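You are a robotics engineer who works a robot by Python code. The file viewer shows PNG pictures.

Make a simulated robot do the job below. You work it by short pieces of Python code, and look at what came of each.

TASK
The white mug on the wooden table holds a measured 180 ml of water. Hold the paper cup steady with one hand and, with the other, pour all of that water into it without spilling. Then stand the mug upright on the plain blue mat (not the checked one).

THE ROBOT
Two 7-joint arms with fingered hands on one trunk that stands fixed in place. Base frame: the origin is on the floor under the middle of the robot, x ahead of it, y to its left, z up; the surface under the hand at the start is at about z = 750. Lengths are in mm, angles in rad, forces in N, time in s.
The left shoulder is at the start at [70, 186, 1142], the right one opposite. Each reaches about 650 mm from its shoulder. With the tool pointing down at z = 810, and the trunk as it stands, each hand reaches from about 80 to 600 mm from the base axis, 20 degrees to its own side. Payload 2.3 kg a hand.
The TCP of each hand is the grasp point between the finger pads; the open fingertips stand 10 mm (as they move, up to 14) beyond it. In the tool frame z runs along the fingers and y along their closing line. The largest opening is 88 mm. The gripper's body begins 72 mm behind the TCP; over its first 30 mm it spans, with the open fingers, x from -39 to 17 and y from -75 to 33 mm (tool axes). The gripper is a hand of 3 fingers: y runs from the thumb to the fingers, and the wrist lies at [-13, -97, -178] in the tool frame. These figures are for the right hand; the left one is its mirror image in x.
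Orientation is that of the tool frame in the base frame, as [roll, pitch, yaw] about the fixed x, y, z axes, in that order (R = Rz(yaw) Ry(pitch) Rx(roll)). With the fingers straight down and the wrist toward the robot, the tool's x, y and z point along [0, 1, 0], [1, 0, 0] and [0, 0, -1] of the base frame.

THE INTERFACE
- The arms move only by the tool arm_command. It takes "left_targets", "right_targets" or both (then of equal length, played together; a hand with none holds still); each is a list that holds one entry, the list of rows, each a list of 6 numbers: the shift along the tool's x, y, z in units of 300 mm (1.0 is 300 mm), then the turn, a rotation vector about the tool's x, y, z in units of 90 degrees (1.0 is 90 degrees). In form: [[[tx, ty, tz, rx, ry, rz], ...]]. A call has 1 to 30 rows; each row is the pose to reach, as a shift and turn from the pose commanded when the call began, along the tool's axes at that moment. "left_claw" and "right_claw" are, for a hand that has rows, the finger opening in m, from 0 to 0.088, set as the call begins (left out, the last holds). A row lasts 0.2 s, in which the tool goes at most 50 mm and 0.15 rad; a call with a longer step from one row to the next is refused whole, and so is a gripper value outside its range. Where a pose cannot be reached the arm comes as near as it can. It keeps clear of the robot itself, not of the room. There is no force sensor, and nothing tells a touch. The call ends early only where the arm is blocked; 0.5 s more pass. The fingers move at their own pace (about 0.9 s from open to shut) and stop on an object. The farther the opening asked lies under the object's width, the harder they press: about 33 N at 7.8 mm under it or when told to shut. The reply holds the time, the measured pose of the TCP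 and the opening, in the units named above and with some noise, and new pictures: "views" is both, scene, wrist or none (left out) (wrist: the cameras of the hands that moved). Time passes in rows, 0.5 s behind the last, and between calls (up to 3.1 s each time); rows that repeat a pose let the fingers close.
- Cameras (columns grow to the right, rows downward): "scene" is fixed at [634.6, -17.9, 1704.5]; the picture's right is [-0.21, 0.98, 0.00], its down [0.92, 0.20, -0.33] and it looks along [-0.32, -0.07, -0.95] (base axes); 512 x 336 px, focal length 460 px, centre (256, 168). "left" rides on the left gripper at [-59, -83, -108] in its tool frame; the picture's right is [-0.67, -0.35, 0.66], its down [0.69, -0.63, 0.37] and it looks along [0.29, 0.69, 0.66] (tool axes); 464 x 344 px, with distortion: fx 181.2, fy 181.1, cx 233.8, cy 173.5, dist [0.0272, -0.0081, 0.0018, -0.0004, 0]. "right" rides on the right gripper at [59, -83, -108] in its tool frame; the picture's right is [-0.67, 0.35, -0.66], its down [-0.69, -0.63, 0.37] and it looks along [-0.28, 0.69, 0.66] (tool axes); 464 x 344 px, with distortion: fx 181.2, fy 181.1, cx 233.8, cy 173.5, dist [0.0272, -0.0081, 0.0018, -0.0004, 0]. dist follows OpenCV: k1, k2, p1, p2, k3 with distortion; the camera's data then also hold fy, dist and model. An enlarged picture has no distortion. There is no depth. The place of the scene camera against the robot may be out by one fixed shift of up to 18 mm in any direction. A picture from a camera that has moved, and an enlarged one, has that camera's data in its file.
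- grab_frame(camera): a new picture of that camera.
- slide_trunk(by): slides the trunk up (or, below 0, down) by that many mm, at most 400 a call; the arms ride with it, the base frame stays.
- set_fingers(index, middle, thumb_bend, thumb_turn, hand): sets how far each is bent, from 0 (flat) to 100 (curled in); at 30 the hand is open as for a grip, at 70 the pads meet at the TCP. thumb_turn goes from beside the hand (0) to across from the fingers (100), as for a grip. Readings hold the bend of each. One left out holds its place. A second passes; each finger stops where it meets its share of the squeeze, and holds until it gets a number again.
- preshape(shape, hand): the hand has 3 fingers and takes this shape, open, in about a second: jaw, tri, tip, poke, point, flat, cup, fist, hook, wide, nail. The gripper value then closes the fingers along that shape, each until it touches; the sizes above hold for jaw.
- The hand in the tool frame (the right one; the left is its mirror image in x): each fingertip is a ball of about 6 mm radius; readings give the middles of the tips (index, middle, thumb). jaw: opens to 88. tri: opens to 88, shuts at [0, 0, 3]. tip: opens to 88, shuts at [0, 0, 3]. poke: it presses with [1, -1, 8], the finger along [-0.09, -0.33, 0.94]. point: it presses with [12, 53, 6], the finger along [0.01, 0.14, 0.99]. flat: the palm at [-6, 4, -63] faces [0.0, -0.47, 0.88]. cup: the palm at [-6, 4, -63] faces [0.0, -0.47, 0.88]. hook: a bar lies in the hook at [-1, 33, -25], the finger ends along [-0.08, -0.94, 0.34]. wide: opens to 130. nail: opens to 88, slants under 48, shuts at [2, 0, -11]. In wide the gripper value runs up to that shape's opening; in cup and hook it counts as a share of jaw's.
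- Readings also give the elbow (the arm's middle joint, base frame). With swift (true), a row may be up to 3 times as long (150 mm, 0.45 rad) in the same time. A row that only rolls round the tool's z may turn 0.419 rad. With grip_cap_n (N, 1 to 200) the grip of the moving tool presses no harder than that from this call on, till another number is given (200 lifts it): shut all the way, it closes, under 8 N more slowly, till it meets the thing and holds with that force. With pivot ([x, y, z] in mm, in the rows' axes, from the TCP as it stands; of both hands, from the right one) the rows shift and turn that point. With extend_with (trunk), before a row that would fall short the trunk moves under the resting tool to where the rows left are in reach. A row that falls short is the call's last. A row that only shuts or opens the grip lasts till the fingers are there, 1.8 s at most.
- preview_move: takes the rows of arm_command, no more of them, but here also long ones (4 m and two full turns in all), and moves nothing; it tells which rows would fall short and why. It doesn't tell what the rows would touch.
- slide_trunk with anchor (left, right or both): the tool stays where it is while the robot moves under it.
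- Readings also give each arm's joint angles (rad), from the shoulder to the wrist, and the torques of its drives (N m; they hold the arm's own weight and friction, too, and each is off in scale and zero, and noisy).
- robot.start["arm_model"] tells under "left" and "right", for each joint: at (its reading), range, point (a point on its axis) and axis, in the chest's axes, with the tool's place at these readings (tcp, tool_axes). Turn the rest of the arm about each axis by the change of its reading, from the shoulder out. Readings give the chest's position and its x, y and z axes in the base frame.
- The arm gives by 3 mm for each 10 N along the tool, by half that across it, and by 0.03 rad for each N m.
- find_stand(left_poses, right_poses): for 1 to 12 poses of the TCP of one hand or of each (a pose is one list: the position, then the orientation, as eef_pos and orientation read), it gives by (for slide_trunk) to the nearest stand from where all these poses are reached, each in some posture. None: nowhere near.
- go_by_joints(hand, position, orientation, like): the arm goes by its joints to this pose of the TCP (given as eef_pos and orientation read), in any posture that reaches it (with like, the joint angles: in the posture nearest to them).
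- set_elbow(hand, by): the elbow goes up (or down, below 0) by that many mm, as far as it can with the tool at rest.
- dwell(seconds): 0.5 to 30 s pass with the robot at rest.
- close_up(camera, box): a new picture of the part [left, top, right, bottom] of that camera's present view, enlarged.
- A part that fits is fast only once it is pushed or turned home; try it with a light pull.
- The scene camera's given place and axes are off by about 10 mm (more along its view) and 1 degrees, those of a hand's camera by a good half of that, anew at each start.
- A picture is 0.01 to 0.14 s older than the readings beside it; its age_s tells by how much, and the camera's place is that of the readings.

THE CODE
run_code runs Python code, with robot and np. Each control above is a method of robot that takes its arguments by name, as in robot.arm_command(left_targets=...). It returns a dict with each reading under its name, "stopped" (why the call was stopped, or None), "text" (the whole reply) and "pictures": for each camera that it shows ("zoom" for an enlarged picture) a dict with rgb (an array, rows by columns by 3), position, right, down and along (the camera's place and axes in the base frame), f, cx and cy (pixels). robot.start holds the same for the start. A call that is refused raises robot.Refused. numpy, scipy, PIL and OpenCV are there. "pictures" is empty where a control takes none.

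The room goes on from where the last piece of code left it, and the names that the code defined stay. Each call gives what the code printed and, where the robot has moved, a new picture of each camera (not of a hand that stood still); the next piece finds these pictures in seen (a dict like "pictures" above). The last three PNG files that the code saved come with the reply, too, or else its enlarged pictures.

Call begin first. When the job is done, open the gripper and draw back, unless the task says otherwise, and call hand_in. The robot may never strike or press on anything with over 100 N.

Request:
begin()

```text
The code runs in /workdir/runs/start0.
time_s: 0.0
left_eef_pos: [438.0, 116.5, 1110.3]
left_orientation: [3.142, 0.0, 1.57]
left_grip_width: 87.5
left_shape: jaw
left_bend: [30.0, 30.0, 30.0, 97.0]
left_fingertips: [[-4.8, 48.4, 1.5], [9.5, 49.6, 3.4], [-0.3, -50.4, 1.3]]
left_joint angles: [2.567, 0.536, 0.906, 1.798, 1.785, 1.049, -2.037]
left_joint torques: [4.56, -0.58, 2.19, -0.8, -0.31, -0.24, -0.06]
left_elbow: [196.8, 287.2, 1308.4]
right_eef_pos: [379.2, -253.1, 1163.0]
right_orientation: [-3.139, -0.001, 1.57]
right_grip_width: 87.2
right_shape: jaw
right_bend: [30.0, 30.0, 30.0, 97.0]
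right_fingertips: [[4.8, 48.4, 2.5], [-9.1, 50.4, 3.4], [0.2, -49.6, 1.3]]
right_joint angles: [2.974, 1.026, 0.744, 1.874, -1.26, -1.33, 0.656]
right_joint torques: [3.11, -3.47, 2.62, -1.38, -0.23, 0.3, -0.05]
right_elbow: [111.2, -374.4, 1270.0]
trunk travel left (down, up): [-700.0, 140.0]
chest position: [4.2, -1.9, 1142.2]
chest axes: [[1.0, -0.0004, -0.0039], [0.0004, 1.0, 0.0011], [0.0039, -0.0011, 1.0]]
at 0 s; pictures: scene, right, left
```

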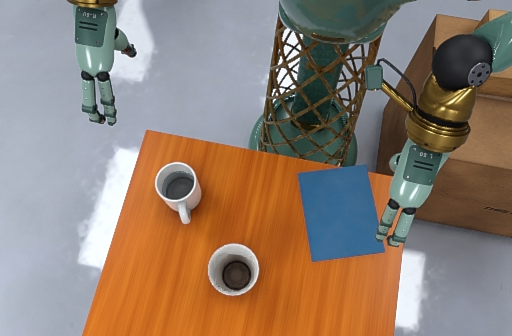

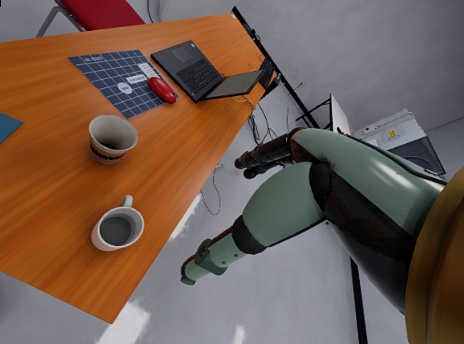

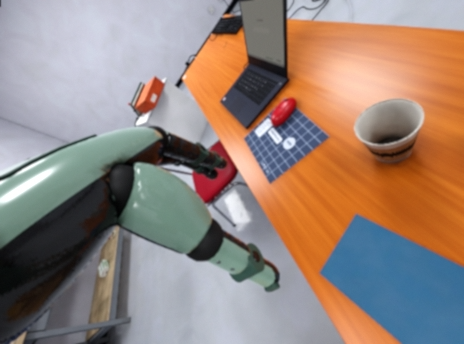

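```python
import json
from PIL import Image
s=robot.start
for k,v in s.items():
    if k not in('pictures','text'): print(k, v)
for k,p in s['pictures'].items():
    print(k,{a:b for a,b in p.items() if a!='rgb'})
z=robot.close_up(camera='scene',box=[140,145,230,235]); Image.fromarray(z['pictures']['zoom']['rgb']).save('a.png'); print({a:b for a,b in z['pictures']['zoom'].items() if a!='rgb'},z['pictures']['zoom']['rgb'].shape)
z=robot.close_up(camera='scene',box=[190,225,280,315]); Image.fromarray(z['pictures']['zoom']['rgb']).save('b.png')
z=robot.close_up(camera='right',box=[50,100,190,270]); Image.fromarray(z['pictures']['zoom']['rgb']).save('c.png')
```

```text
stopped None
time_s 0.0
left_eef_pos [438.0, 116.5, 1110.3]
left_orientation [3.142, 0.0, 1.57]
left_grip_width 87.5
left_shape jaw
left_bend [30.0, 30.0, 30.0, 97.0]
left_fingertips [[-4.8, 48.4, 1.5], [9.5, 49.6, 3.4], [-0.3, -50.4, 1.3]]
left_joint angles [2.567, 0.536, 0.906, 1.798, 1.785, 1.049, -2.037]
left_joint torques [4.56, -0.58, 2.19, -0.8, -0.31, -0.24, -0.06]
left_elbow [196.8, 287.2, 1308.4]
right_eef_pos [379.2, -253.1, 1163.0]
right_orientation [-3.139, -0.001, 1.57]
right_grip_width 87.2
right_shape jaw
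right_bend [30.0, 30.0, 30.0, 97.0]
right_fingertips [[4.8, 48.4, 2.5], [-9.1, 50.4, 3.4], [0.2, -49.6, 1.3]]
right_joint angles [2.974, 1.026, 0.744, 1.874, -1.26, -1.33, 0.656]
right_joint torques [3.11, -3.47, 2.62, -1.38, -0.23, 0.3, -0.05]
right_elbow [111.2, -374.4, 1270.0]
trunk travel left (down, up) [-700.0, 140.0]
chest position [4.2, -1.9, 1142.2]
chest axes [[1.0, -0.0004, -0.0039], [0.0004, 1.0, 0.0011], [0.0039, -0.0011, 1.0]]
arm_model {'left': {'at': [2.56686, 0.53564, 0.90565, 1.79804, 1.78512, 1.04912, -2.03645], 'range': [[-1.15192, 2.96706], [-0.40143, 2.56563], [-2.56563, 2.56563], [0.03491, 2.51327], [-2.86234, 2.86234], [-2.00713, 2.00713], [-3.00197, 3.00197]], 'point': [[65.6, 133.4, -0.2], [65.6, 187.2, -0.2], [97.5, 222.2, 49.4], [188.9, 288.5, 165.3], [244.5, 244.2, 170.9], [332.5, 132.9, 148.2], [366.0, 132.9, 104.5]], 'axis': [[0.0, -1.0, 0.0011], [-0.8414, 0.0006, 0.5404], [-0.4647, -0.5112, -0.723], [0.4919, 0.53, -0.6908], [-0.6126, 0.7744, 0.1579], [0.7091, 0.4504, 0.5424], [-0.6079, 0.0007, 0.794]], 'slides': [False, False, False, False, False, False, False], 'tcp': [430.8, 120.1, -28.8], 'tool_axes': [[-0.0008, 1.0, -0.0015], [1.0, 0.0008, 0.0076], [0.0076, -0.0015, -1.0]]}, 'right': {'at': [2.97369, 1.02573, 0.74421, 1.87536, -1.25926, -1.32924, 0.65607], 'range': [[-1.15192, 2.96706], [-0.40143, 2.56563], [-2.56563, 2.56563], [0.03491, 2.51327], [-2.86234, 2.86234], [-2.00713, 2.00713], [-3.00197, 3.00197]], 'point': [[65.6, -131.0, 0.1], [65.6, -184.7, 0.2], [71.4, -243.4, 35.3], [103.9, -372.1, 127.8], [162.6, -348.5, 160.8], [271.3, -263.5, 200.6], [304.7, -263.5, 156.8]], 'axis': [[0.0, -1.0, 0.0011], [0.9866, -0.0002, -0.1633], [0.0846, -0.8546, 0.5124], [-0.5655, 0.3822, 0.7308], [0.7572, 0.5917, 0.2766], [0.4844, -0.7928, 0.37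], [0.6066, -0.0004, -0.795]], 'slides': [False, False, False, False, False, False, False], 'tcp': [369.3, -250.9, 23.3], 'tool_axes': [[0.0007, 1.0, 0.0001], [1.0, -0.0007, 0.006], [0.006, 0.0001, -1.0]]}}
scene {'position': array([ 634.6,  -17.9, 1704.5]), 'right': array([-0.2148,  0.9767,  0.    ]), 'down': array([ 0.9232,  0.203 , -0.3263]), 'along': array([-0.3187, -0.0701, -0.9453]), 'f': 459.7, 'cx': 256.0, 'cy': 168.0, 'age_s': 0.116}
right {'position': array([ 294.9, -195.6, 1271. ]), 'right': array([ 0.349 , -0.6713,  0.6539]), 'down': array([-0.6313, -0.6841, -0.3654]), 'along': array([ 0.6926, -0.2853, -0.6625]), 'f': 181.2, 'cx': 233.8, 'cy': 173.5, 'fy': 181.1, 'dist': array([ 0.0272, -0.0081,  0.0018, -0.0004,  0.    ]), 'model': 'radial', 'age_s': 0.098}
left {'position': array([ 355.9,   57.8, 1216.9]), 'right': array([-0.3484, -0.6693, -0.6562]), 'down': array([-0.6293,  0.6859, -0.3655]), 'along': array([ 0.6948,  0.2856, -0.6601]), 'f': 181.2, 'cx': 233.8, 'cy': 173.5, 'fy': 181.1, 'dist': array([ 0.0272, -0.0081,  0.0018, -0.0004,  0.    ]), 'model': 'radial', 'age_s': 0.112}
{'position': array([ 634.6,  -17.9, 1704.5]), 'right': array([-0.2148,  0.9767,  0.    ]), 'down': array([ 0.9232,  0.203 , -0.3263]), 'along': array([-0.3187, -0.0701, -0.9453]), 'f': 1716.3, 'cx': 521.1, 'cy': 85.9, 'age_s': 0.116} (336, 512, 3)
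at 0 s; pictures: a.png, b.png, c.png
```

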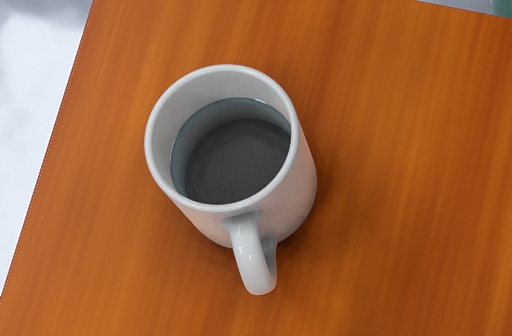

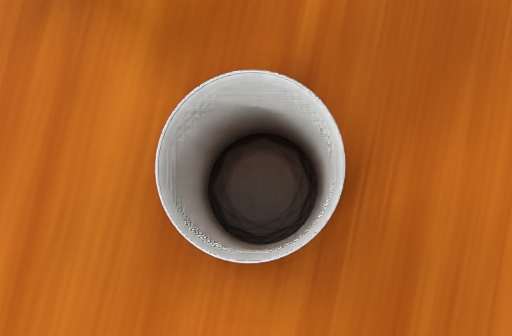

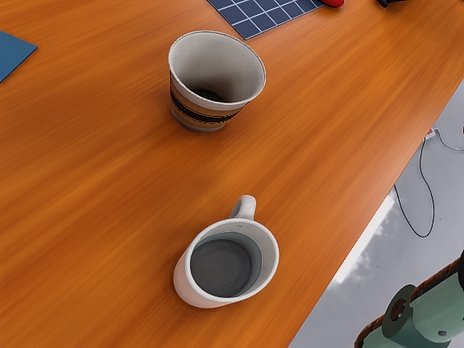

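```python
import cv2
from scipy.spatial.transform import Rotation as Rot
from scipy.optimize import least_squares
def ray(p,u,v):
    if 'dist' in p and p['dist'] is not None:
        K=np.array([[p['f'],0,p['cx']],[0,p.get('fy',p['f']),p['cy']],[0,0,1]])
        x,y=cv2.undistortPoints(np.array([[[u,v]]],float),K,np.array(p['dist']))[0,0]
    else:
        x=(u-p['cx'])/p['f'];y=(v-p['cy'])/p.get('fy',p['f'])
    d=np.array(p['along'])+x*np.array(p['right'])+y*np.array(p['down'])
    return np.array(p['position'],float),d/np.linalg.norm(d)
def onz(p,u,v,z):
    o,d=ray(p,u,v);return o+d*(z-o[2])/d[2]
def proj(p,X):
    X=np.atleast_2d(X)-p['position']
    c=np.stack([X@p['right'],X@p['down'],X@p['along']],1)
    K=np.array([[p['f'],0,p['cx']],[0,p.get('fy',p['f']),p['cy']],[0,0,1]])
    D=np.array(p['dist']) if 'dist' in p else np.zeros(5)
    return cv2.projectPoints(c,np.zeros(3),np.zeros(3),K,D)[0][:,0]
def tri(*rs):
    A=np.zeros((3,3));b=np.zeros(3)
    for o,d in rs:
        M=np.eye(3)-np.outer(d,d);A+=M;b+=M@o
    X=np.linalg.solve(A,b)
    return X,[round(float(np.linalg.norm(np.cross(X-o,d))),1) for o,d in rs]
def zoom(cam,box,name=None,sc=2):
    z=robot.close_up(camera=cam,box=box)['pictures']['zoom']
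    if name:
        im=Image.fromarray(z['rgb']); im=im.resize((im.width*sc,im.height*sc),Image.BICUBIC); im.save(name)
    return z
Z={}
Z['r_mug']=zoom('right',[80,185,160,260],'a.png')
Z['r_cup']=zoom('right',[75,105,150,175],'b.png')
Z['l_cup']=zoom('left',[345,90,435,170],'c.png')
Z['s_mug']=zoom('scene',[140,145,230,235])
Z['s_cup']=zoom('scene',[190,225,280,315])
```

```text
at 0 s; pictures: a.png, b.png, c.png
```

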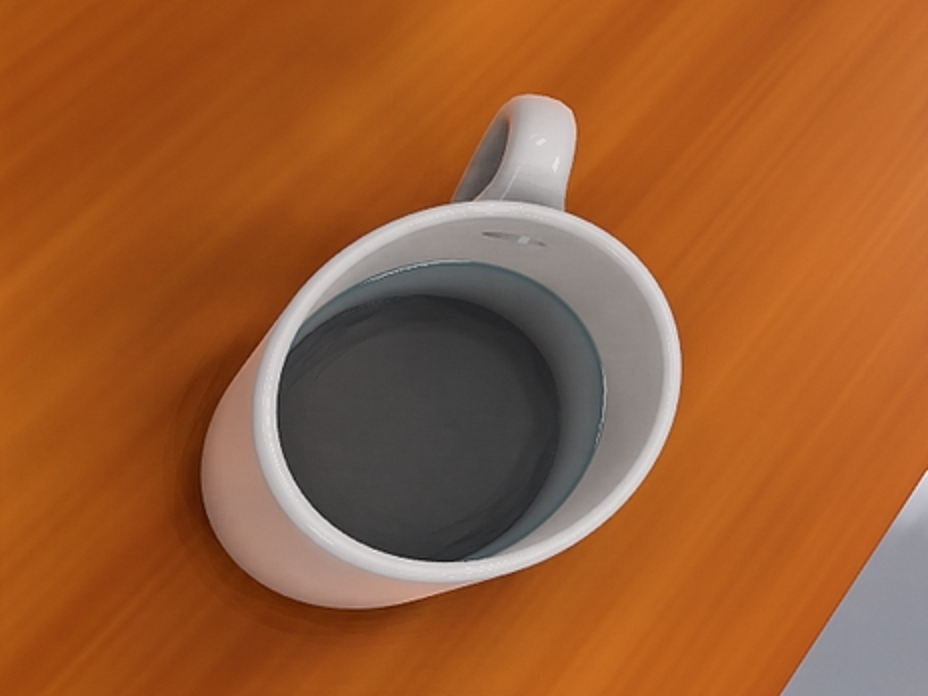

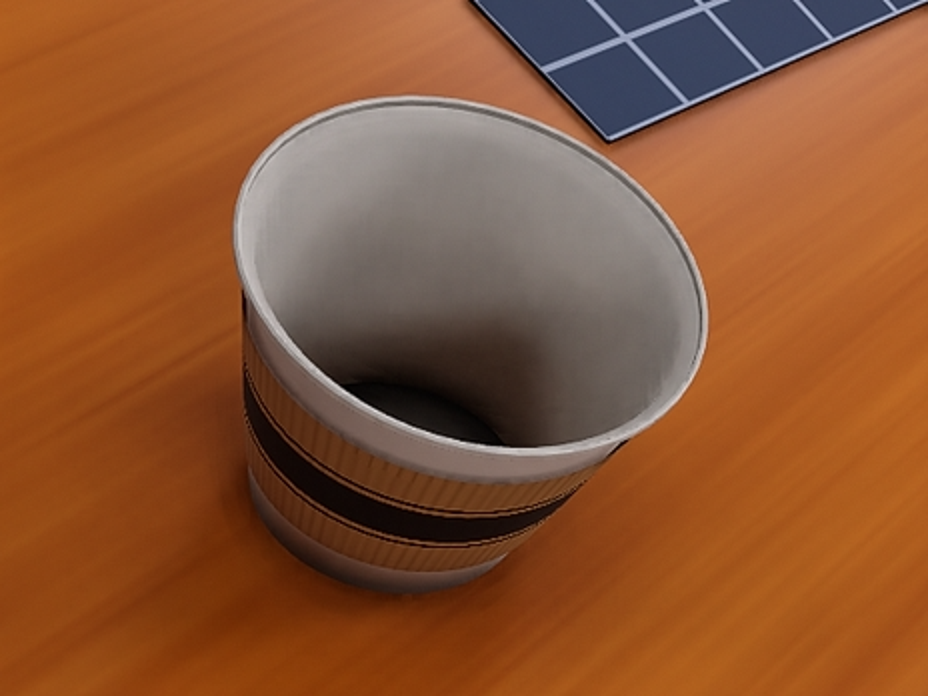

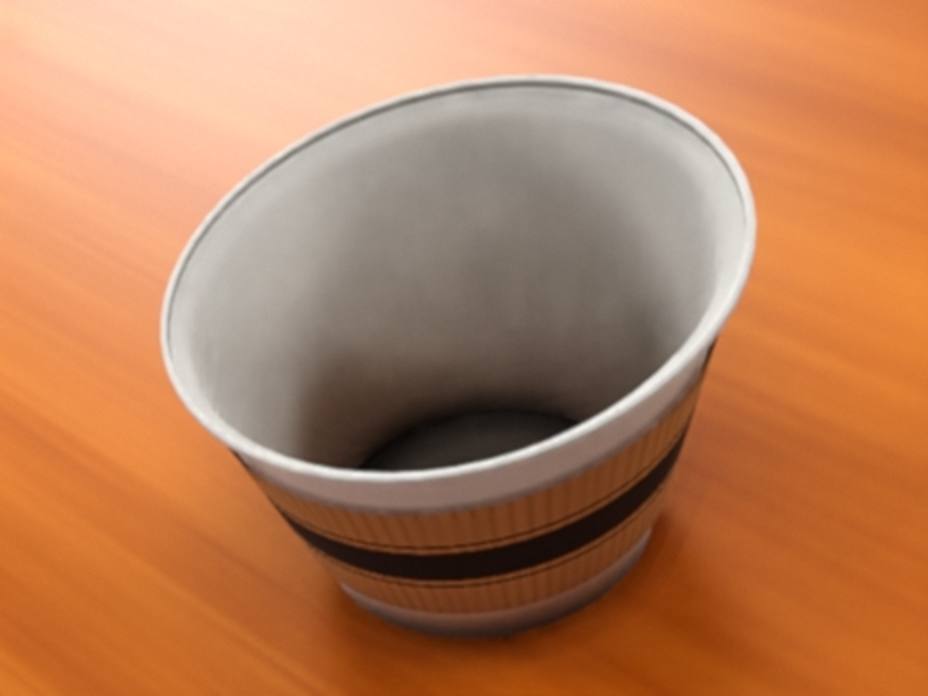

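```python
def circ_res(p,pts,c,r):
    out=[]
    for u,v in pts:
        X=onz(p,u,v,c[2]); out.append(np.hypot(*(X[:2]-c[:2]))-r)
    return out
def fitc(obs,x0):
    f=lambda x:np.concatenate([circ_res(p,pts,x[:3],x[3]) for p,pts in obs])
    r=least_squares(f,x0);return r.x.round(1),np.abs(r.fun).max().round(1)
def fitz(p,pts,z):
    X=np.array([onz(p,u,v,z) for u,v in pts])
    r=least_squares(lambda x:np.hypot(X[:,0]-x[0],X[:,1]-x[1])-x[2],[*X[:,:2].mean(0),40]);return r.x.round(1),np.abs(r.fun).max().round(1)
h=lambda L:np.array(L)/2
rm=h([(490,201),(600,228),(660,290),(682,370),(655,465),(580,540),(450,582),(340,555),(275,490),(253,415),(275,330),(340,255),(410,215)])
rmb=h([(201,465),(215,535),(270,585),(350,608)])
sm=np.array([(225,64),(280,85),(299,135),(280,185),(218,211),(165,190),(144,140),(165,90)])
rc=h([(410,96),(540,122),(650,195),(708,315),(680,395),(620,440),(530,456),(400,430),(290,350),(234,240),(255,160),(320,112)])
rcb=h([(250,495),(290,550),(350,583),(410,592),(470,582),(505,558)])
lc=h([(530,75),(650,93),(730,150),(756,225),(725,320),(640,400),(520,455),(370,479),(250,455),(180,395),(161,330),(190,240),(280,150),(400,97)])
lcb=h([(342,590),(400,625),(470,637),(560,620),(620,580),(650,535)])
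sc_=np.array([(250,69),(318,97),(346,165),(318,235),(250,263),(183,235),(155,167),(183,98)])
print('cup rim r+l',fitc([(Z['r_cup'],rc),(Z['l_cup'],lc)],[550,-80,860,45]))
print('cup rim all',fitc([(Z['r_cup'],rc),(Z['l_cup'],lc),(Z['s_cup'],sc_)],[550,-80,860,45]))
print('cup base',fitc([(Z['r_cup'],rcb),(Z['l_cup'],lcb)],[550,-80,750,30]))
print('mug rim',fitc([(Z['r_mug'],rm),(Z['s_mug'],sm)],[400,-200,850,40]))
for z in(830,840,850,860,870,880):
    print(z,'mug',fitz(Z['r_mug'],rm,z),fitz(Z['s_mug'],sm,z),'cup',fitz(Z['r_cup'],rc,z),fitz(Z['l_cup'],lc,z),fitz(Z['s_cup'],sc_,z))
print(fitz(Z['r_mug'],rmb,752),fitz(Z['r_cup'],rcb,750),fitz(Z['l_cup'],lcb,750))
S=robot.start['pictures']
for uv in[(298,172),(367,165),(384,252),(313,261),(146,130),(404,177),(84,335),(395,335)]: print(uv,onz(S['scene'],*uv,750).round())
for uv in[(357,214),(321,272)]: print(uv,onz(S['left'],*uv,750).round())
print('handle',tri(ray(Z['r_mug'],540/2,97/2),ray(Z['s_mug'],258,290)))
```

```text
cup rim r+l (array([529.4, -80.3, 888.6,  42.7]), np.float64(2.4))
cup rim all (array([540. , -80.5, 875.1,  45. ]), np.float64(9.4))
cup base (array([529.1, -80.4, 784.2,  28.4]), np.float64(2.3))
mug rim (array([ 405. , -225.1,  845.8,   40.3]), np.float64(4.2))
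830 mug (array([ 408.3, -223.8,   41.4]), np.float64(0.4)) (array([ 401.9, -232.5,   41.3]), np.float64(0.6)) cup (array([562.7, -62.4,  49. ]), np.float64(0.6)) (array([ 562.4, -105.2,   50.5]), np.float64(0.5)) (array([544. , -80.8,  47.8]), np.float64(0.4))
840 mug (array([ 405.8, -223.2,   40.4]), np.float64(0.4)) (array([ 404.6, -230. ,   40.9]), np.float64(0.6)) cup (array([556.7, -65.4,  47.9]), np.float64(0.6)) (array([ 557. , -101. ,   49.2]), np.float64(0.4)) (array([545.1, -80.1,  47.3]), np.float64(0.4))
850 mug (array([ 403.2, -222.5,   39.5]), np.float64(0.4)) (array([ 407.2, -227.6,   40.4]), np.float64(0.6)) cup (array([550.6, -68.4,  46.8]), np.float64(0.6)) (array([551.7, -96.8,  47.9]), np.float64(0.4)) (array([546.1, -79.4,  46.7]), np.float64(0.4))
860 mug (array([ 400.6, -221.9,   38.6]), np.float64(0.4)) (array([ 409.9, -225.1,   39.9]), np.float64(0.5)) cup (array([544.5, -71.5,  45.6]), np.float64(0.6)) (array([546.3, -92.6,  46.6]), np.float64(0.4)) (array([547.1, -78.6,  46.2]), np.float64(0.4))
870 mug (array([ 398. , -221.3,   37.6]), np.float64(0.4)) (array([ 412.5, -222.6,   39.4]), np.float64(0.5)) cup (array([538.4, -74.5,  44.5]), np.float64(0.6)) (array([541. , -88.3,  45.3]), np.float64(0.4)) (array([548.2, -77.9,  45.6]), np.float64(0.4))
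880 mug (array([ 395.5, -220.6,   36.7]), np.float64(0.4)) (array([ 415.2, -220.2,   39. ]), np.float64(0.5)) cup (array([532.4, -77.5,  43.4]), np.float64(0.6)) (array([535.7, -84.1,  44. ]), np.float64(0.4)) (array([549.2, -77.2,  45.1]), np.float64(0.4))
(array([ 405.9, -222.2,   38.9]), np.float64(0.3)) (array([544.7, -71.1,  31.4]), np.float64(0.2)) (array([545.3, -92.1,  31.4]), np.float64(0.3))
(298, 172) [302.   3. 750.]
(367, 165) [253. 148. 750.]
(384, 252) [435. 209. 750.]
(313, 261) [485.  69. 750.]
(146, 130) [ 277. -351.  750.]
(404, 177) [264. 231. 750.]
(84, 335) [ 722. -343.  750.]
(395, 335) [591. 250. 750.]
(357, 214) [483.  53. 750.]
(321, 272) [433. 192. 750.]
handle (array([ 473.67537096, -191.41732552,  812.2602235 ]), [4.1, 4.1])
at 0 s; pictures: none, as the robot has not moved
```

```python
def RofE(e): return Rot.from_euler('xyz',e).as_matrix()
def EofR(R): return Rot.from_matrix(R).as_euler('xyz')
last=robot.start
CMD={hd:(np.array(last[hd+'_eef_pos'],float),RofE(last[hd+'_orientation'])) for hd in('left','right')}
def meas(hd,r=None):
    r=r or last
    return np.array(r[hd+'_eef_pos'],float),RofE(r[hd+'_orientation'])
def rows_of(hd,poses,base=None):
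    p0,R0=base or CMD[hd]
    return [[*(R0.T@(p-p0)/300),*(Rot.from_matrix(R0.T@R).as_rotvec()/(np.pi/2))] for p,R in poses]
def interp(a,b,step=30,astep=0.1,smooth=False,n=None):
    (p0,R0),(p1,R1)=a,b
    rv=Rot.from_matrix(R0.T@R1).as_rotvec()
    k=1.5 if smooth else 1
    n=n or max(1,int(np.ceil(k*max(np.linalg.norm(p1-p0)/step,np.linalg.norm(rv)/astep))))
    out=[]
    for i in range(1,n+1):
        t=i/n
        if smooth: t=t*t*(3-2*t)
        out.append((p0+(p1-p0)*t,R0@Rot.from_rotvec(rv*t).as_matrix()))
    return out
def play(hd,poses,claw=None,views=None,**kw):
    global last
    for i in range(0,len(poses),30):
        ch=poses[i:i+30]
        a={hd+'_targets':[[list(map(float,r)) for r in rows_of(hd,ch)]]}
        if claw is not None and i==0: a[hd+'_claw']=claw
        if views: a['views']=views
        last=robot.arm_command(**a,**kw)
        CMD[hd]=ch[-1]
        p,R=meas(hd)
        e=np.linalg.norm(p-ch[-1][0]);ea=np.linalg.norm(Rot.from_matrix(R.T@ch[-1][1]).as_rotvec())
        if last['stopped'] or e>10 or ea>0.07:
            print('!!',last['stopped'],e,ea);print(last['text']);return False
    return True
def go(hd,p,R=None,step=30,astep=0.1,smooth=True,**kw):
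    R=CMD[hd][1] if R is None else R
    return play(hd,interp(CMD[hd],(np.array(p,float),R),step,astep,smooth),**kw)
def st(hd):
    p,R=meas(hd)
    print(hd,'t',last['time_s'],'p',p,'err',(p-CMD[hd][0]).round(1),'rot',np.degrees(Rot.from_matrix(R@CMD[hd][1].T).as_rotvec()).round(1),'w',last[hd+'_grip_width'],'q',last[hd+'_joint angles'],'elb',last[hd+'_elbow'],'chest',last['chest position'])
def side(hd,az,down=0):
    az,down=np.radians([az,down])
    z=np.array([np.cos(az)*np.cos(down),np.sin(az)*np.cos(down),-np.sin(down)])
    up=np.array([np.cos(az)*np.sin(down),np.sin(az)*np.sin(down),np.cos(down)])
    x=up if hd=='right' else -up
    return np.stack([x,np.cross(z,x),z],1)
def prev(hd,poses):
    r=robot.preview_move(**{hd+'_targets':[[list(map(float,r)) for r in rows_of(hd,poses)]]});print(r['text']);return r
P=lambda p,R:[*map(float,p),*map(float,EofR(R))]
for az in(24,45,60,70):
    for dn in (0,15,25):
        print('R',az,dn,robot.find_stand(right_poses=[P([405,-225,803],side('right',az,dn))])['text'][:150])
for az in(-30,-50,-70):
    for dn in (0,15,25):
        print('L',az,dn,robot.find_stand(left_poses=[P([545,-80,803],side('left',az,dn))])['text'][:150])
```

```text
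code4:56: UserWarning: Gimbal lock detected. Setting third angle to zero since it is not possible to uniquely determine all angles.
  print('R',az,dn,robot.find_stand(right_poses=[P([405,-225,803],side('right',az,dn))])['text'][:150])
R 24 0 by: -100.0
R 24 15 by: 0.0
R 24 25 by: 0.0
R 45 0 by: -100.0
R 45 15 by: 0.0
R 45 25 by: 0.0
R 60 0 by: -100.0
R 60 15 by: -100.0
R 60 25 by: 0.0
R 70 0 by: -100.0
R 70 15 by: -100.0
R 70 25 by: -100.0
code4:59: UserWarning: Gimbal lock detected. Setting third angle to zero since it is not possible to uniquely determine all angles.
  print('L',az,dn,robot.find_stand(left_poses=[P([545,-80,803],side('left',az,dn))])['text'][:150])
L -30 0 by: -300.0
L -30 15 by: -300.0
L -30 25 by: -200.0
L -50 0 by: -300.0
L -50 15 by: -300.0
L -50 25 by: -300.0
L -70 0 by: -300.0
L -70 15 by: -300.0
L -70 25 by: -300.0
at 0 s; pictures: scene
```

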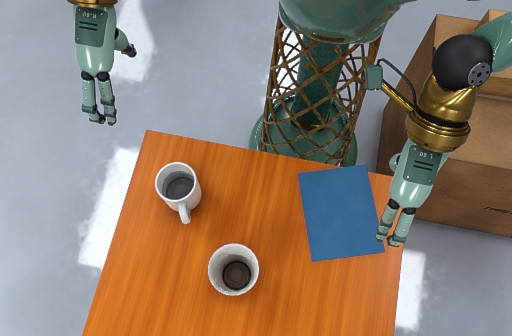

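```python
import warnings; warnings.filterwarnings('ignore')
AM=robot.start['arm_model']
def fk(hd,q,chest=(4.2,-1.9,1142.2)):
    m=AM[hd];R=np.eye(3);t=np.zeros(3);pts=[]
    for i in range(7):
        a=np.array(m['axis'][i]);a=a/np.linalg.norm(a);p=np.array(m['point'][i])
        pts.append(R@p+t)
        Ri=Rot.from_rotvec(a*(q[i]-m['at'][i])).as_matrix()
        t=t+R@(p-Ri@p);R=R@Ri
    C=np.array(robot.start['chest axes']).T;c=np.array(chest)
    return C@(R@np.array(m['tcp'])+t)+c, C@R@np.array(m['tool_axes']).T,[C@x+c for x in pts]
for hd in('left','right'):
    p,R,pts=fk(hd,robot.start[hd+'_joint angles']);print(p,np.round(pts),R.T@(pts[5]-p),R.T@(pts[6]-p))
def ik(hd,p,R,cz,q0,elbz=None,w=1.0):
    m=AM[hd];lo,hi=np.array(m['range']).T
    def f(q):
        pp,RR,pts=fk(hd,q,(4.2,-1.9,cz))
        e=[*(pp-p),*(300*Rot.from_matrix(RR@R.T).as_rotvec())]
        e+=list(w*0.3*(q-q0))
        if elbz is not None: e.append(0.05*(pts[3][2]-elbz))
        return e
    r=least_squares(f,np.clip(q0,lo+1e-3,hi-1e-3),bounds=(lo,hi))
    return r.x,np.linalg.norm(r.fun[:6]),fk(hd,r.x,(4.2,-1.9,cz))[2]
zoom('scene',[55,0,160,135],'a.png');zoom('scene',[350,30,512,255],'b.png');
```

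```text
[ 434.96971209  118.0334117  1112.01826068] [[  70.  131. 1142.]
 [  70.  185. 1142.]
 [ 102.  220. 1191.]
 [ 194.  286. 1307.]
 [ 249.  242. 1312.]
 [ 337.  131. 1289.]
 [ 371.  131. 1246.]] [  12.61383271  -96.94600909 -177.7691883 ] [  12.65239037  -63.77765563 -133.81386862]
[ 373.6286784  -253.42322745 1164.00849288] [[  70. -133. 1142.]
 [  70. -187. 1142.]
 [  76. -245. 1177.]
 [ 108. -374. 1269.]
 [ 167. -351. 1302.]
 [ 276. -266. 1342.]
 [ 309. -266. 1298.]] [ -12.65019351  -96.92874077 -177.89211578] [ -12.63140312  -63.79104899 -133.89100923]
at 0 s; pictures: a.png, b.png
```

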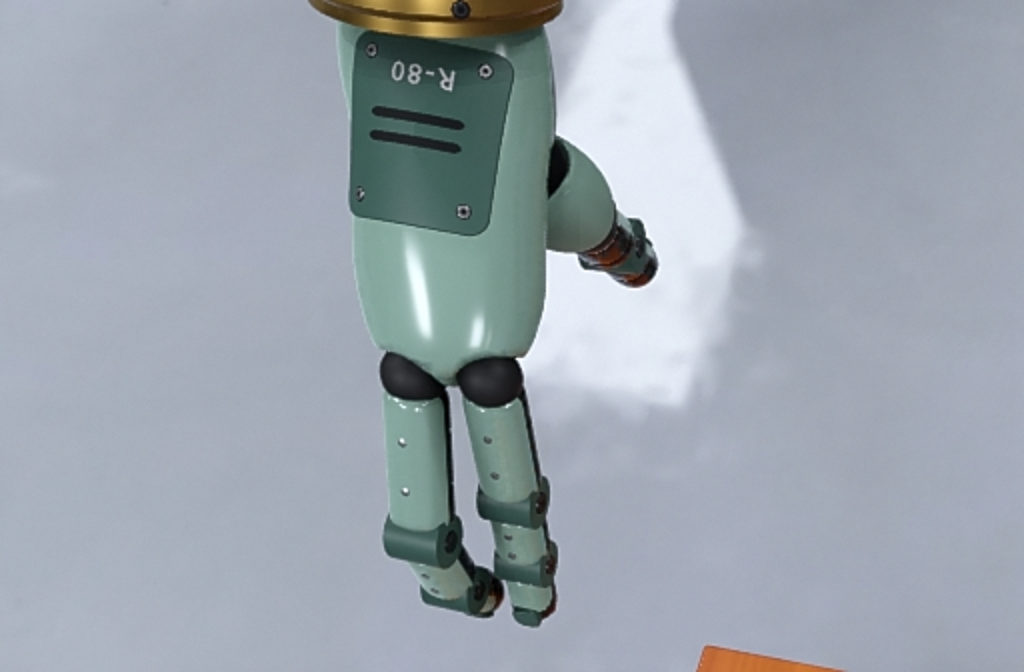

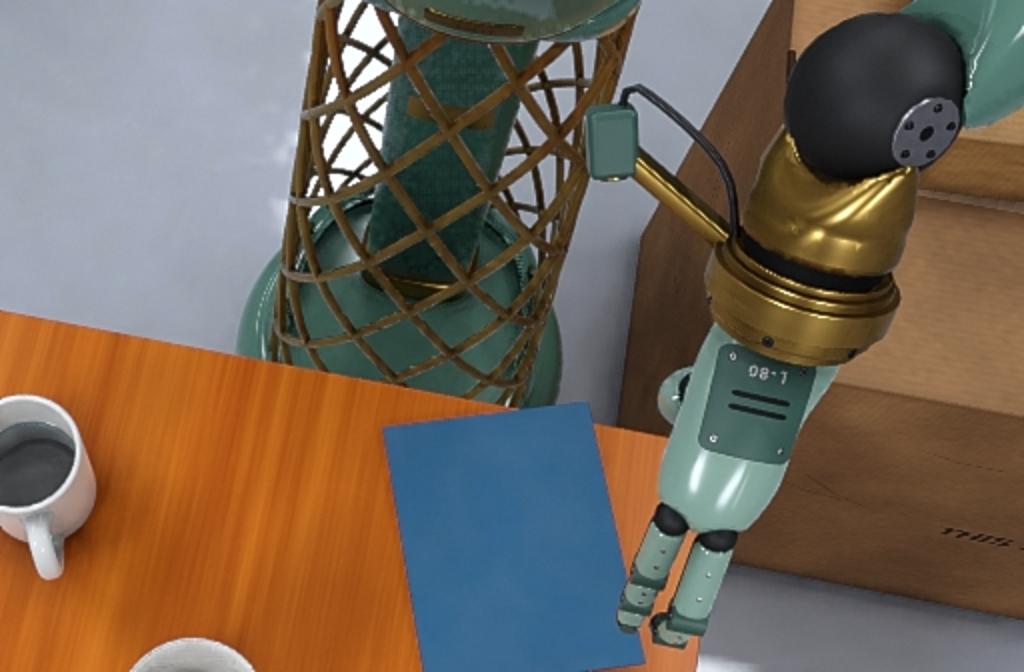

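```python
Rz=lambda a:Rot.from_euler('z',a,degrees=True).as_matrix()
Rdown=np.array([[0,1,0],[1,0,0],[0,0,-1.]]).T
LM={'mat':np.array([[302,3,750],[253,148,750],[435,209,750],[485,69,750.]]),
    'cup':np.array([[545+a,-80+b,z] for a in(-50,50) for b in(-50,50) for z in(750,865.)]),
    'mug':np.array([[410+a,-220+b,z] for a in(-50,60) for b in(-50,50) for z in(750,850.)])}
print([onz(S['right'],*uv,750).round() for uv in[(68,57),(139,50),(165,104),(128,119)]])
LM['chk']=np.array([onz(S['right'],*uv,750) for uv in[(68,57),(139,50),(175,98),(128,119)]])
V=[]
def snap(hd):
    p=robot.grab_frame(camera=hd)['pictures'][hd]
    v={'hd':hd,'full':p,'pose':meas(hd)}
    for k,X in LM.items():
        if ((X-p['position'])@p['along']).min()<30: continue
        uv=proj(p,X);l,t=uv.min(0)-10;r,b=uv.max(0)+10
        l,t,r,b=max(l,0),max(t,0),min(r,464),min(b,344)
        if r-l>25 and b-t>25:
            try: v[k]=zoom(hd,[int(l),int(t),int(r),int(b)])
            except Exception as e: print(k,e)
    V.append(v);return v
def sheet(ims,name,cols=3):
    H=max(i.shape[0] for i in ims);W=max(i.shape[1] for i in ims)
    o=np.zeros((H*((len(ims)+cols-1)//cols),W*cols,3),np.uint8)
    for n,i in enumerate(ims): o[n//cols*H:n//cols*H+i.shape[0],n%cols*W:n%cols*W+i.shape[1]]=i
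    Image.fromarray(o).save(name)
snap('right');snap('left')
for p,R in[((400,-200,1030),Rz(35)@Rdown),((390,-110,1030),Rz(75)@Rdown),((380,-200,1000),side('right',95,40)),((360,-300,980),side('right',70,30))]:
    if not go('right',p,R,step=40,astep=0.13): break
    robot.dwell(seconds=0.5);st('right');snap('right')
sheet([v['full']['rgb'] for v in V],'a.png')
```

```text
[array([694., 188., 750.]), array([944., 166., 750.]), array([838., -40., 750.]), array([675., -24., 750.])]
right t 2.7 p [ 397.6 -199.2 1031.1] err [-2.4  0.8  1.1] rot [ 0.  -0.1  0.2] w 87.3 q [2.433, 1.169, 0.848, 2.033, -1.363, -0.88, 0.164] elb [152.4, -389.4, 1210.4] chest [3.8, -1.6, 1144.6]
right t 5.4 p [ 388.5 -109.8 1029.5] err [-1.5  0.2 -0.5] rot [-0.   0.   0.3] w 87.3 q [2.143, 0.869, 1.098, 1.812, -0.874, -0.913, -0.613] elb [212.9, -346.5, 1225.8] chest [5.8, -1.4, 1143.6]
right t 9.8 p [ 379.2 -198.5  999.3] err [-0.8  1.5 -0.7] rot [ 0.3 -0.1  0.2] w 87.3 q [2.159, 1.583, 0.819, 1.995, -0.871, -0.579, 0.166] elb [90.7, -414.8, 1137.6] chest [4.8, -0.9, 1142.7]
right t 11.8 p [ 357.4 -299.7  978.5] err [-2.6  0.3 -1.5] rot [0.3 0.1 0.2] w 87.3 q [2.077, 2.049, 0.892, 1.972, -0.909, -0.56, 0.152] elb [0.6, -394.9, 1090.0] chest [2.2, -1.4, 1144.4]
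at 12 s; pictures: scene, right, a.png
```

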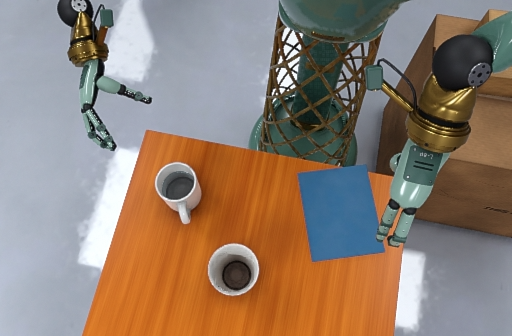

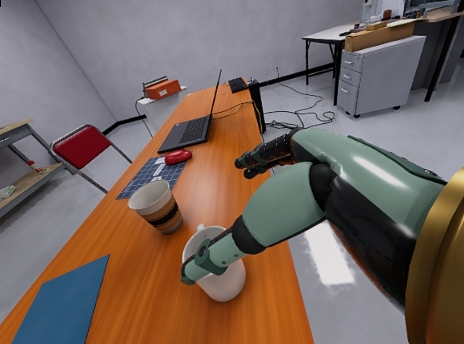

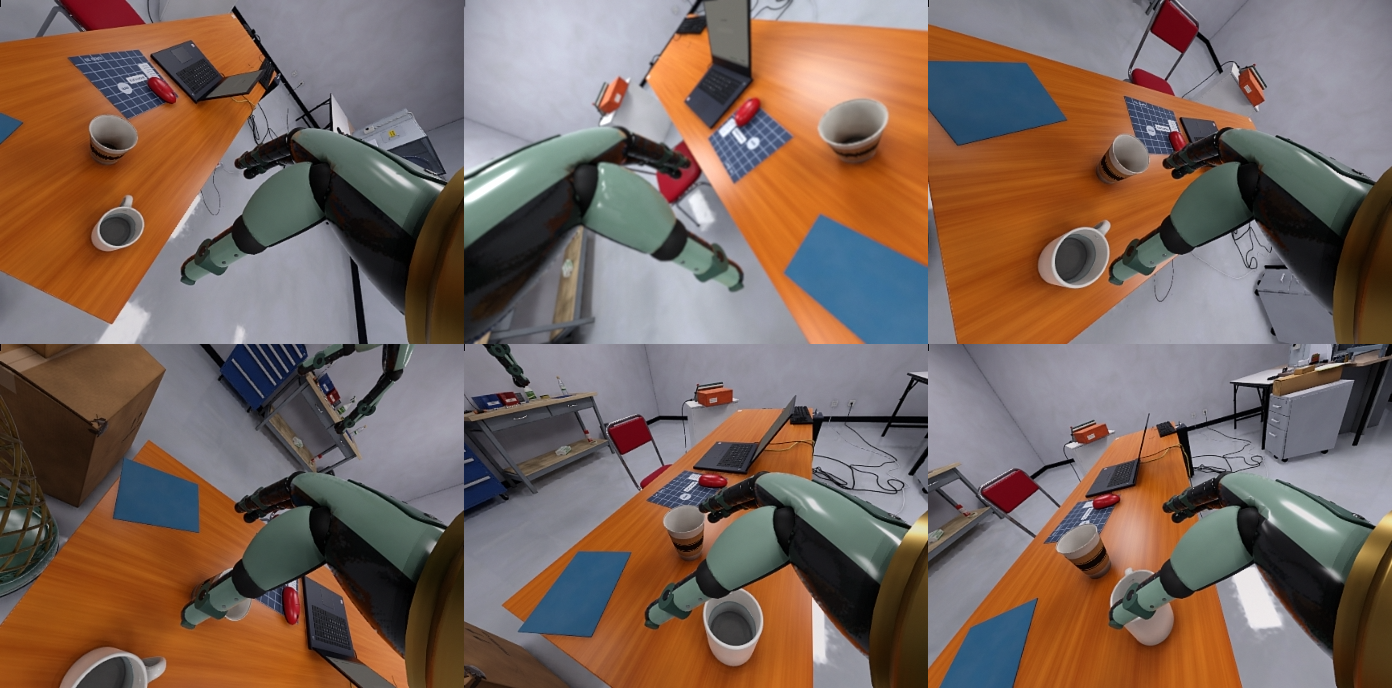

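```python
n0=len(V)
for p,R in[((420,130,1030),Rz(-35)@Rdown),((400,60,1030),Rz(-75)@Rdown),((400,100,1000),side('left',-95,40)),((400,130,980),side('left',-65,30))]:
    if not go('left',p,R,step=40,astep=0.13): break
    robot.dwell(seconds=0.5);st('left');snap('left')
sheet([v['full']['rgb'] for v in V[n0:]],'a.png',2)
sheet([v['mat']['rgb'] for v in V if 'mat' in v],'b.png',4)
print([(i,v['hd'],[k for k in LM if k in v]) for i,v in enumerate(V)])
```

```text
left t 14.9 p [ 420.2  132.2 1029. ] err [ 0.2  2.2 -1. ] rot [0.2 0.  0.4] w 87.5 q [2.334, 0.86, 0.89, 1.97, 1.724, 0.74, -2.71] elb [196.3, 342.8, 1246.0] chest [3.3, -0.5, 1144.5]
!! None 47.01042437587647 0.4392063409157502
time_s: 16.8
left_eef_pos: [411.8, 105.5, 1030.7]
left_orientation: [-3.14, 0.002, 0.701]
left_grip_width: 87.5
left_shape: jaw
left_bend: [30.0, 30.0, 30.0, 97.0]
left_fingertips: [[-4.8, 48.4, 1.5], [9.5, 49.6, 3.4], [-0.3, -50.4, 1.3]]
left_joint angles: [1.883, 0.911, 1.47, 1.901, 1.714, 1.005, -3.004]
left_joint torques: [5.18, -1.01, 2.99, 0.51, -0.02, -0.58, 0.0]
left_elbow: [222.8, 353.3, 1187.7]
left hand out of reach, approached as far as the arm can: row 4 (row 4: joint 7 at its end (1 is at the shoulder); short by 3.0 mm and 0.035 rad)
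right_eef_pos: [357.3, -299.2, 978.7]
right_orientation: [-3.135, -1.049, 1.221]
right_grip_width: 87.3
right_shape: jaw
right_bend: [30.0, 30.0, 30.0, 97.0]
right_fingertips: [[4.8, 48.4, 2.5], [-9.1, 50.4, 3.4], [0.2, -49.6, 1.3]]
right_joint angles: [2.07, 2.049, 0.909, 1.976, -0.913, -0.567, 0.162]
right_joint torques: [1.55, -2.12, 3.14, 0.64, 0.33, 0.17, -0.12]
right_elbow: [-0.8, -397.7, 1088.1]
left joints allow a turn about the tool's z of: [0.0, -3.142]
trunk travel left (down, up): [-700.0, 140.0]
chest position: [4.3, -0.9, 1141.4]
chest axes: [[1.0, 0.0, -0.0033], [0.0, 1.0, 0.001], [0.0033, -0.001, 1.0]]
[(0, 'right', ['mat', 'cup', 'mug', 'chk']), (1, 'left', ['mat', 'cup', 'chk']), (2, 'right', ['mat', 'cup', 'mug', 'chk']), (3, 'right', ['mat', 'cup', 'mug', 'chk']), (4, 'right', ['mat', 'cup', 'mug', 'chk']), (5, 'right', ['mat', 'cup', 'mug', 'chk']), (6, 'left', ['mat', 'cup', 'mug', 'chk'])]
at 17 s; pictures: scene, left, a.png, b.png
```

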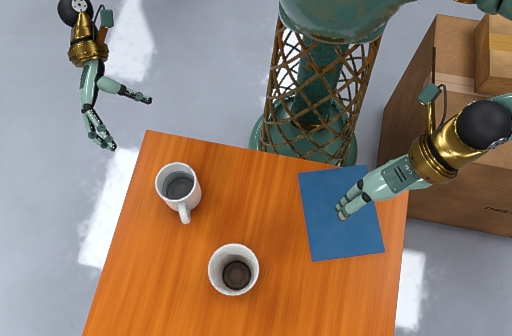

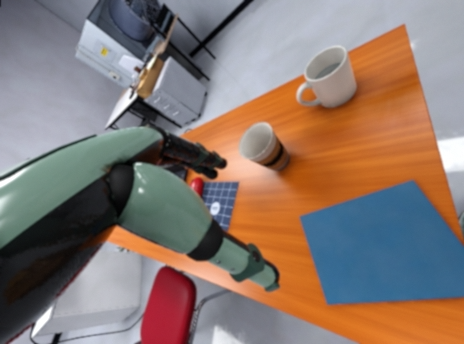

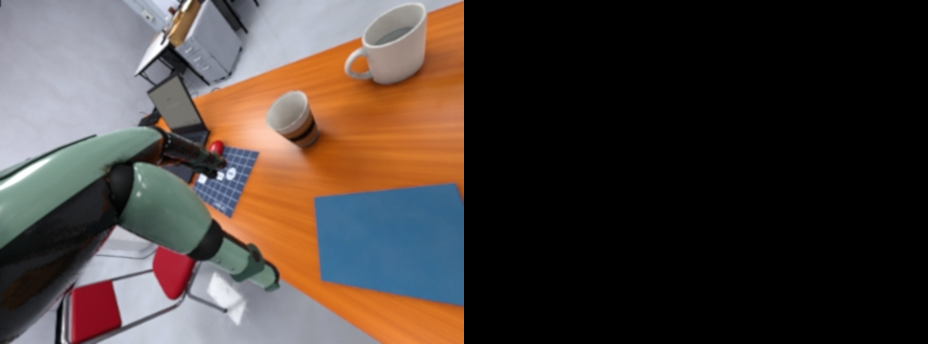

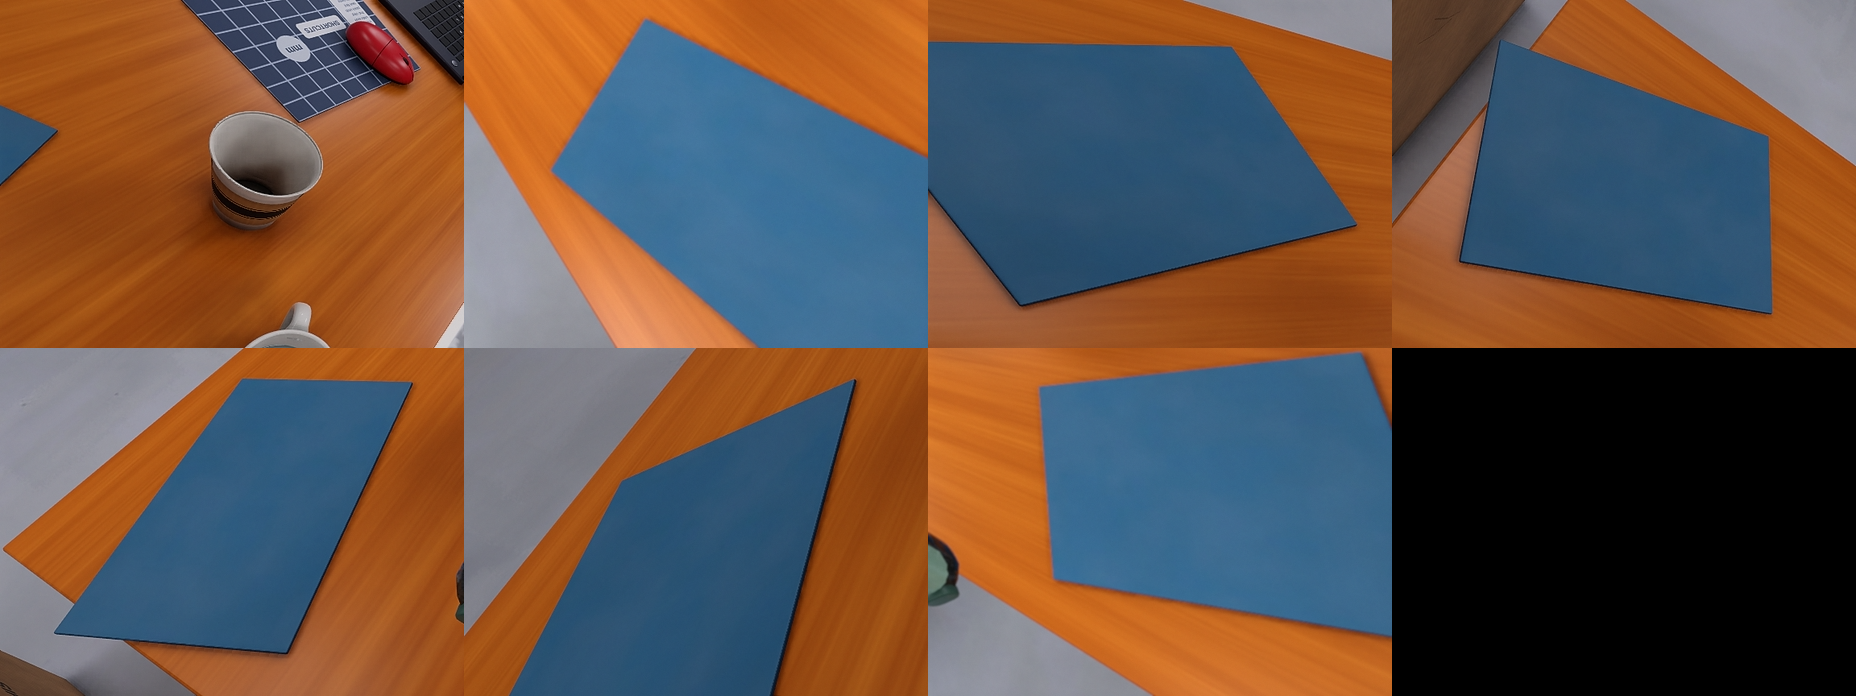

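```python
CMD['left']=meas('left')
snap('left')
tp,tR=np.array([420,150,1060.]),Rz(-50)@Rdown
go('left',tp,Rz(-40)@Rdown)
q,e,pts=ik('left',tp,tR,1142,np.array([2.2,1.0,0.9,1.9,-1.2,-0.9,0.0]));print(q.round(2),e)
last=robot.go_by_joints(hand='left',position=list(map(float,tp)),orientation=list(map(float,EofR(tR))),like=list(map(float,q)))
CMD['left']=(tp,tR);print(last['stopped']);st('left')
n0=len(V)
for p,R in[((400,60,1030),Rz(-75)@Rdown),((400,100,1000),side('left',-95,40)),((400,130,980),side('left',-65,30))]:
    if not go('left',p,R,step=40,astep=0.13): break
    robot.dwell(seconds=0.5);st('left');snap('left')
sheet([v['full']['rgb'] for v in V[n0:]],'a.png',2)
```

```text
[ 2.25  0.93  1.07  1.76 -1.07 -0.93 -0.18] 0.00031029891216524945
None
left t 21.3 p [ 419.9  149.6 1059. ] err [-0.1 -0.4 -1. ] rot [-0.1  0.3  0. ] w 87.6 q [2.316, 0.922, 0.983, 1.773, -1.021, -0.894, -0.204] elb [190.3, 357.0, 1238.4] chest [3.2, -1.4, 1143.2]
left t 22.9 p [ 399.9   59.8 1030.5] err [-0.1 -0.2  0.5] rot [ 0.2 -0.1 -0.3] w 87.6 q [2.084, 0.686, 1.15, 1.723, -0.895, -0.853, -0.517] elb [238.0, 314.3, 1228.0] chest [3.5, -3.2, 1142.9]
left t 27.0 p [399.6 101.  999. ] err [-0.4  1.  -1. ] rot [ 0.  -0.2 -0.1] w 87.6 q [2.286, 1.051, 0.506, 2.124, -0.867, -0.019, 0.475] elb [176.4, 378.9, 1205.4] chest [2.6, -1.2, 1142.4]
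left t 29.4 p [400.7 130.5 978.5] err [ 0.7  0.5 -1.5] rot [ 0.1 -0.1 -0. ] w 87.6 q [2.281, 0.906, 0.159, 2.424, -0.534, 0.862, 0.431] elb [196.0, 363.6, 1220.4] chest [2.5, -1.3, 1141.9]
at 30 s; pictures: scene, left, a.png
```

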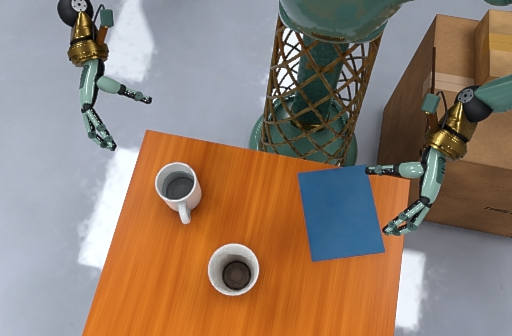

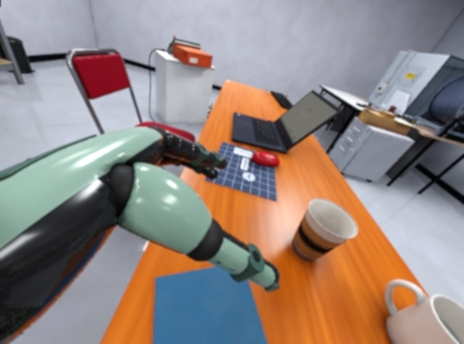

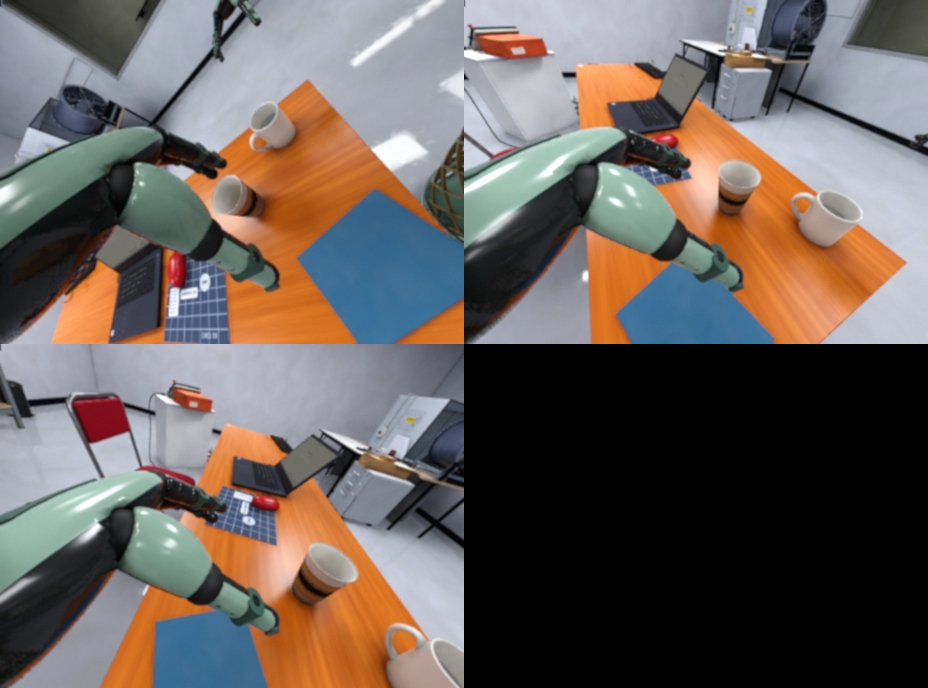

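```python
V.append({'hd':'scene','full':S['scene'],'mat':zoom('scene',[285,155,400,270]),'cup':Z['s_cup'],'mug':Z['s_mug']})
def lab(v,i,k):
    im=v[k]['rgb'].copy();cv2.putText(im,str(i),(5,20),0,0.7,(0,255,0),2);return im
for k,n in(('cup','a.png'),('mug','b.png'),('mat','c.png')):
    sheet([lab(v,i,k) for i,v in enumerate(V) if k in v],n,4)
```

```text
at 30 s; pictures: none, as the robot has not moved
```

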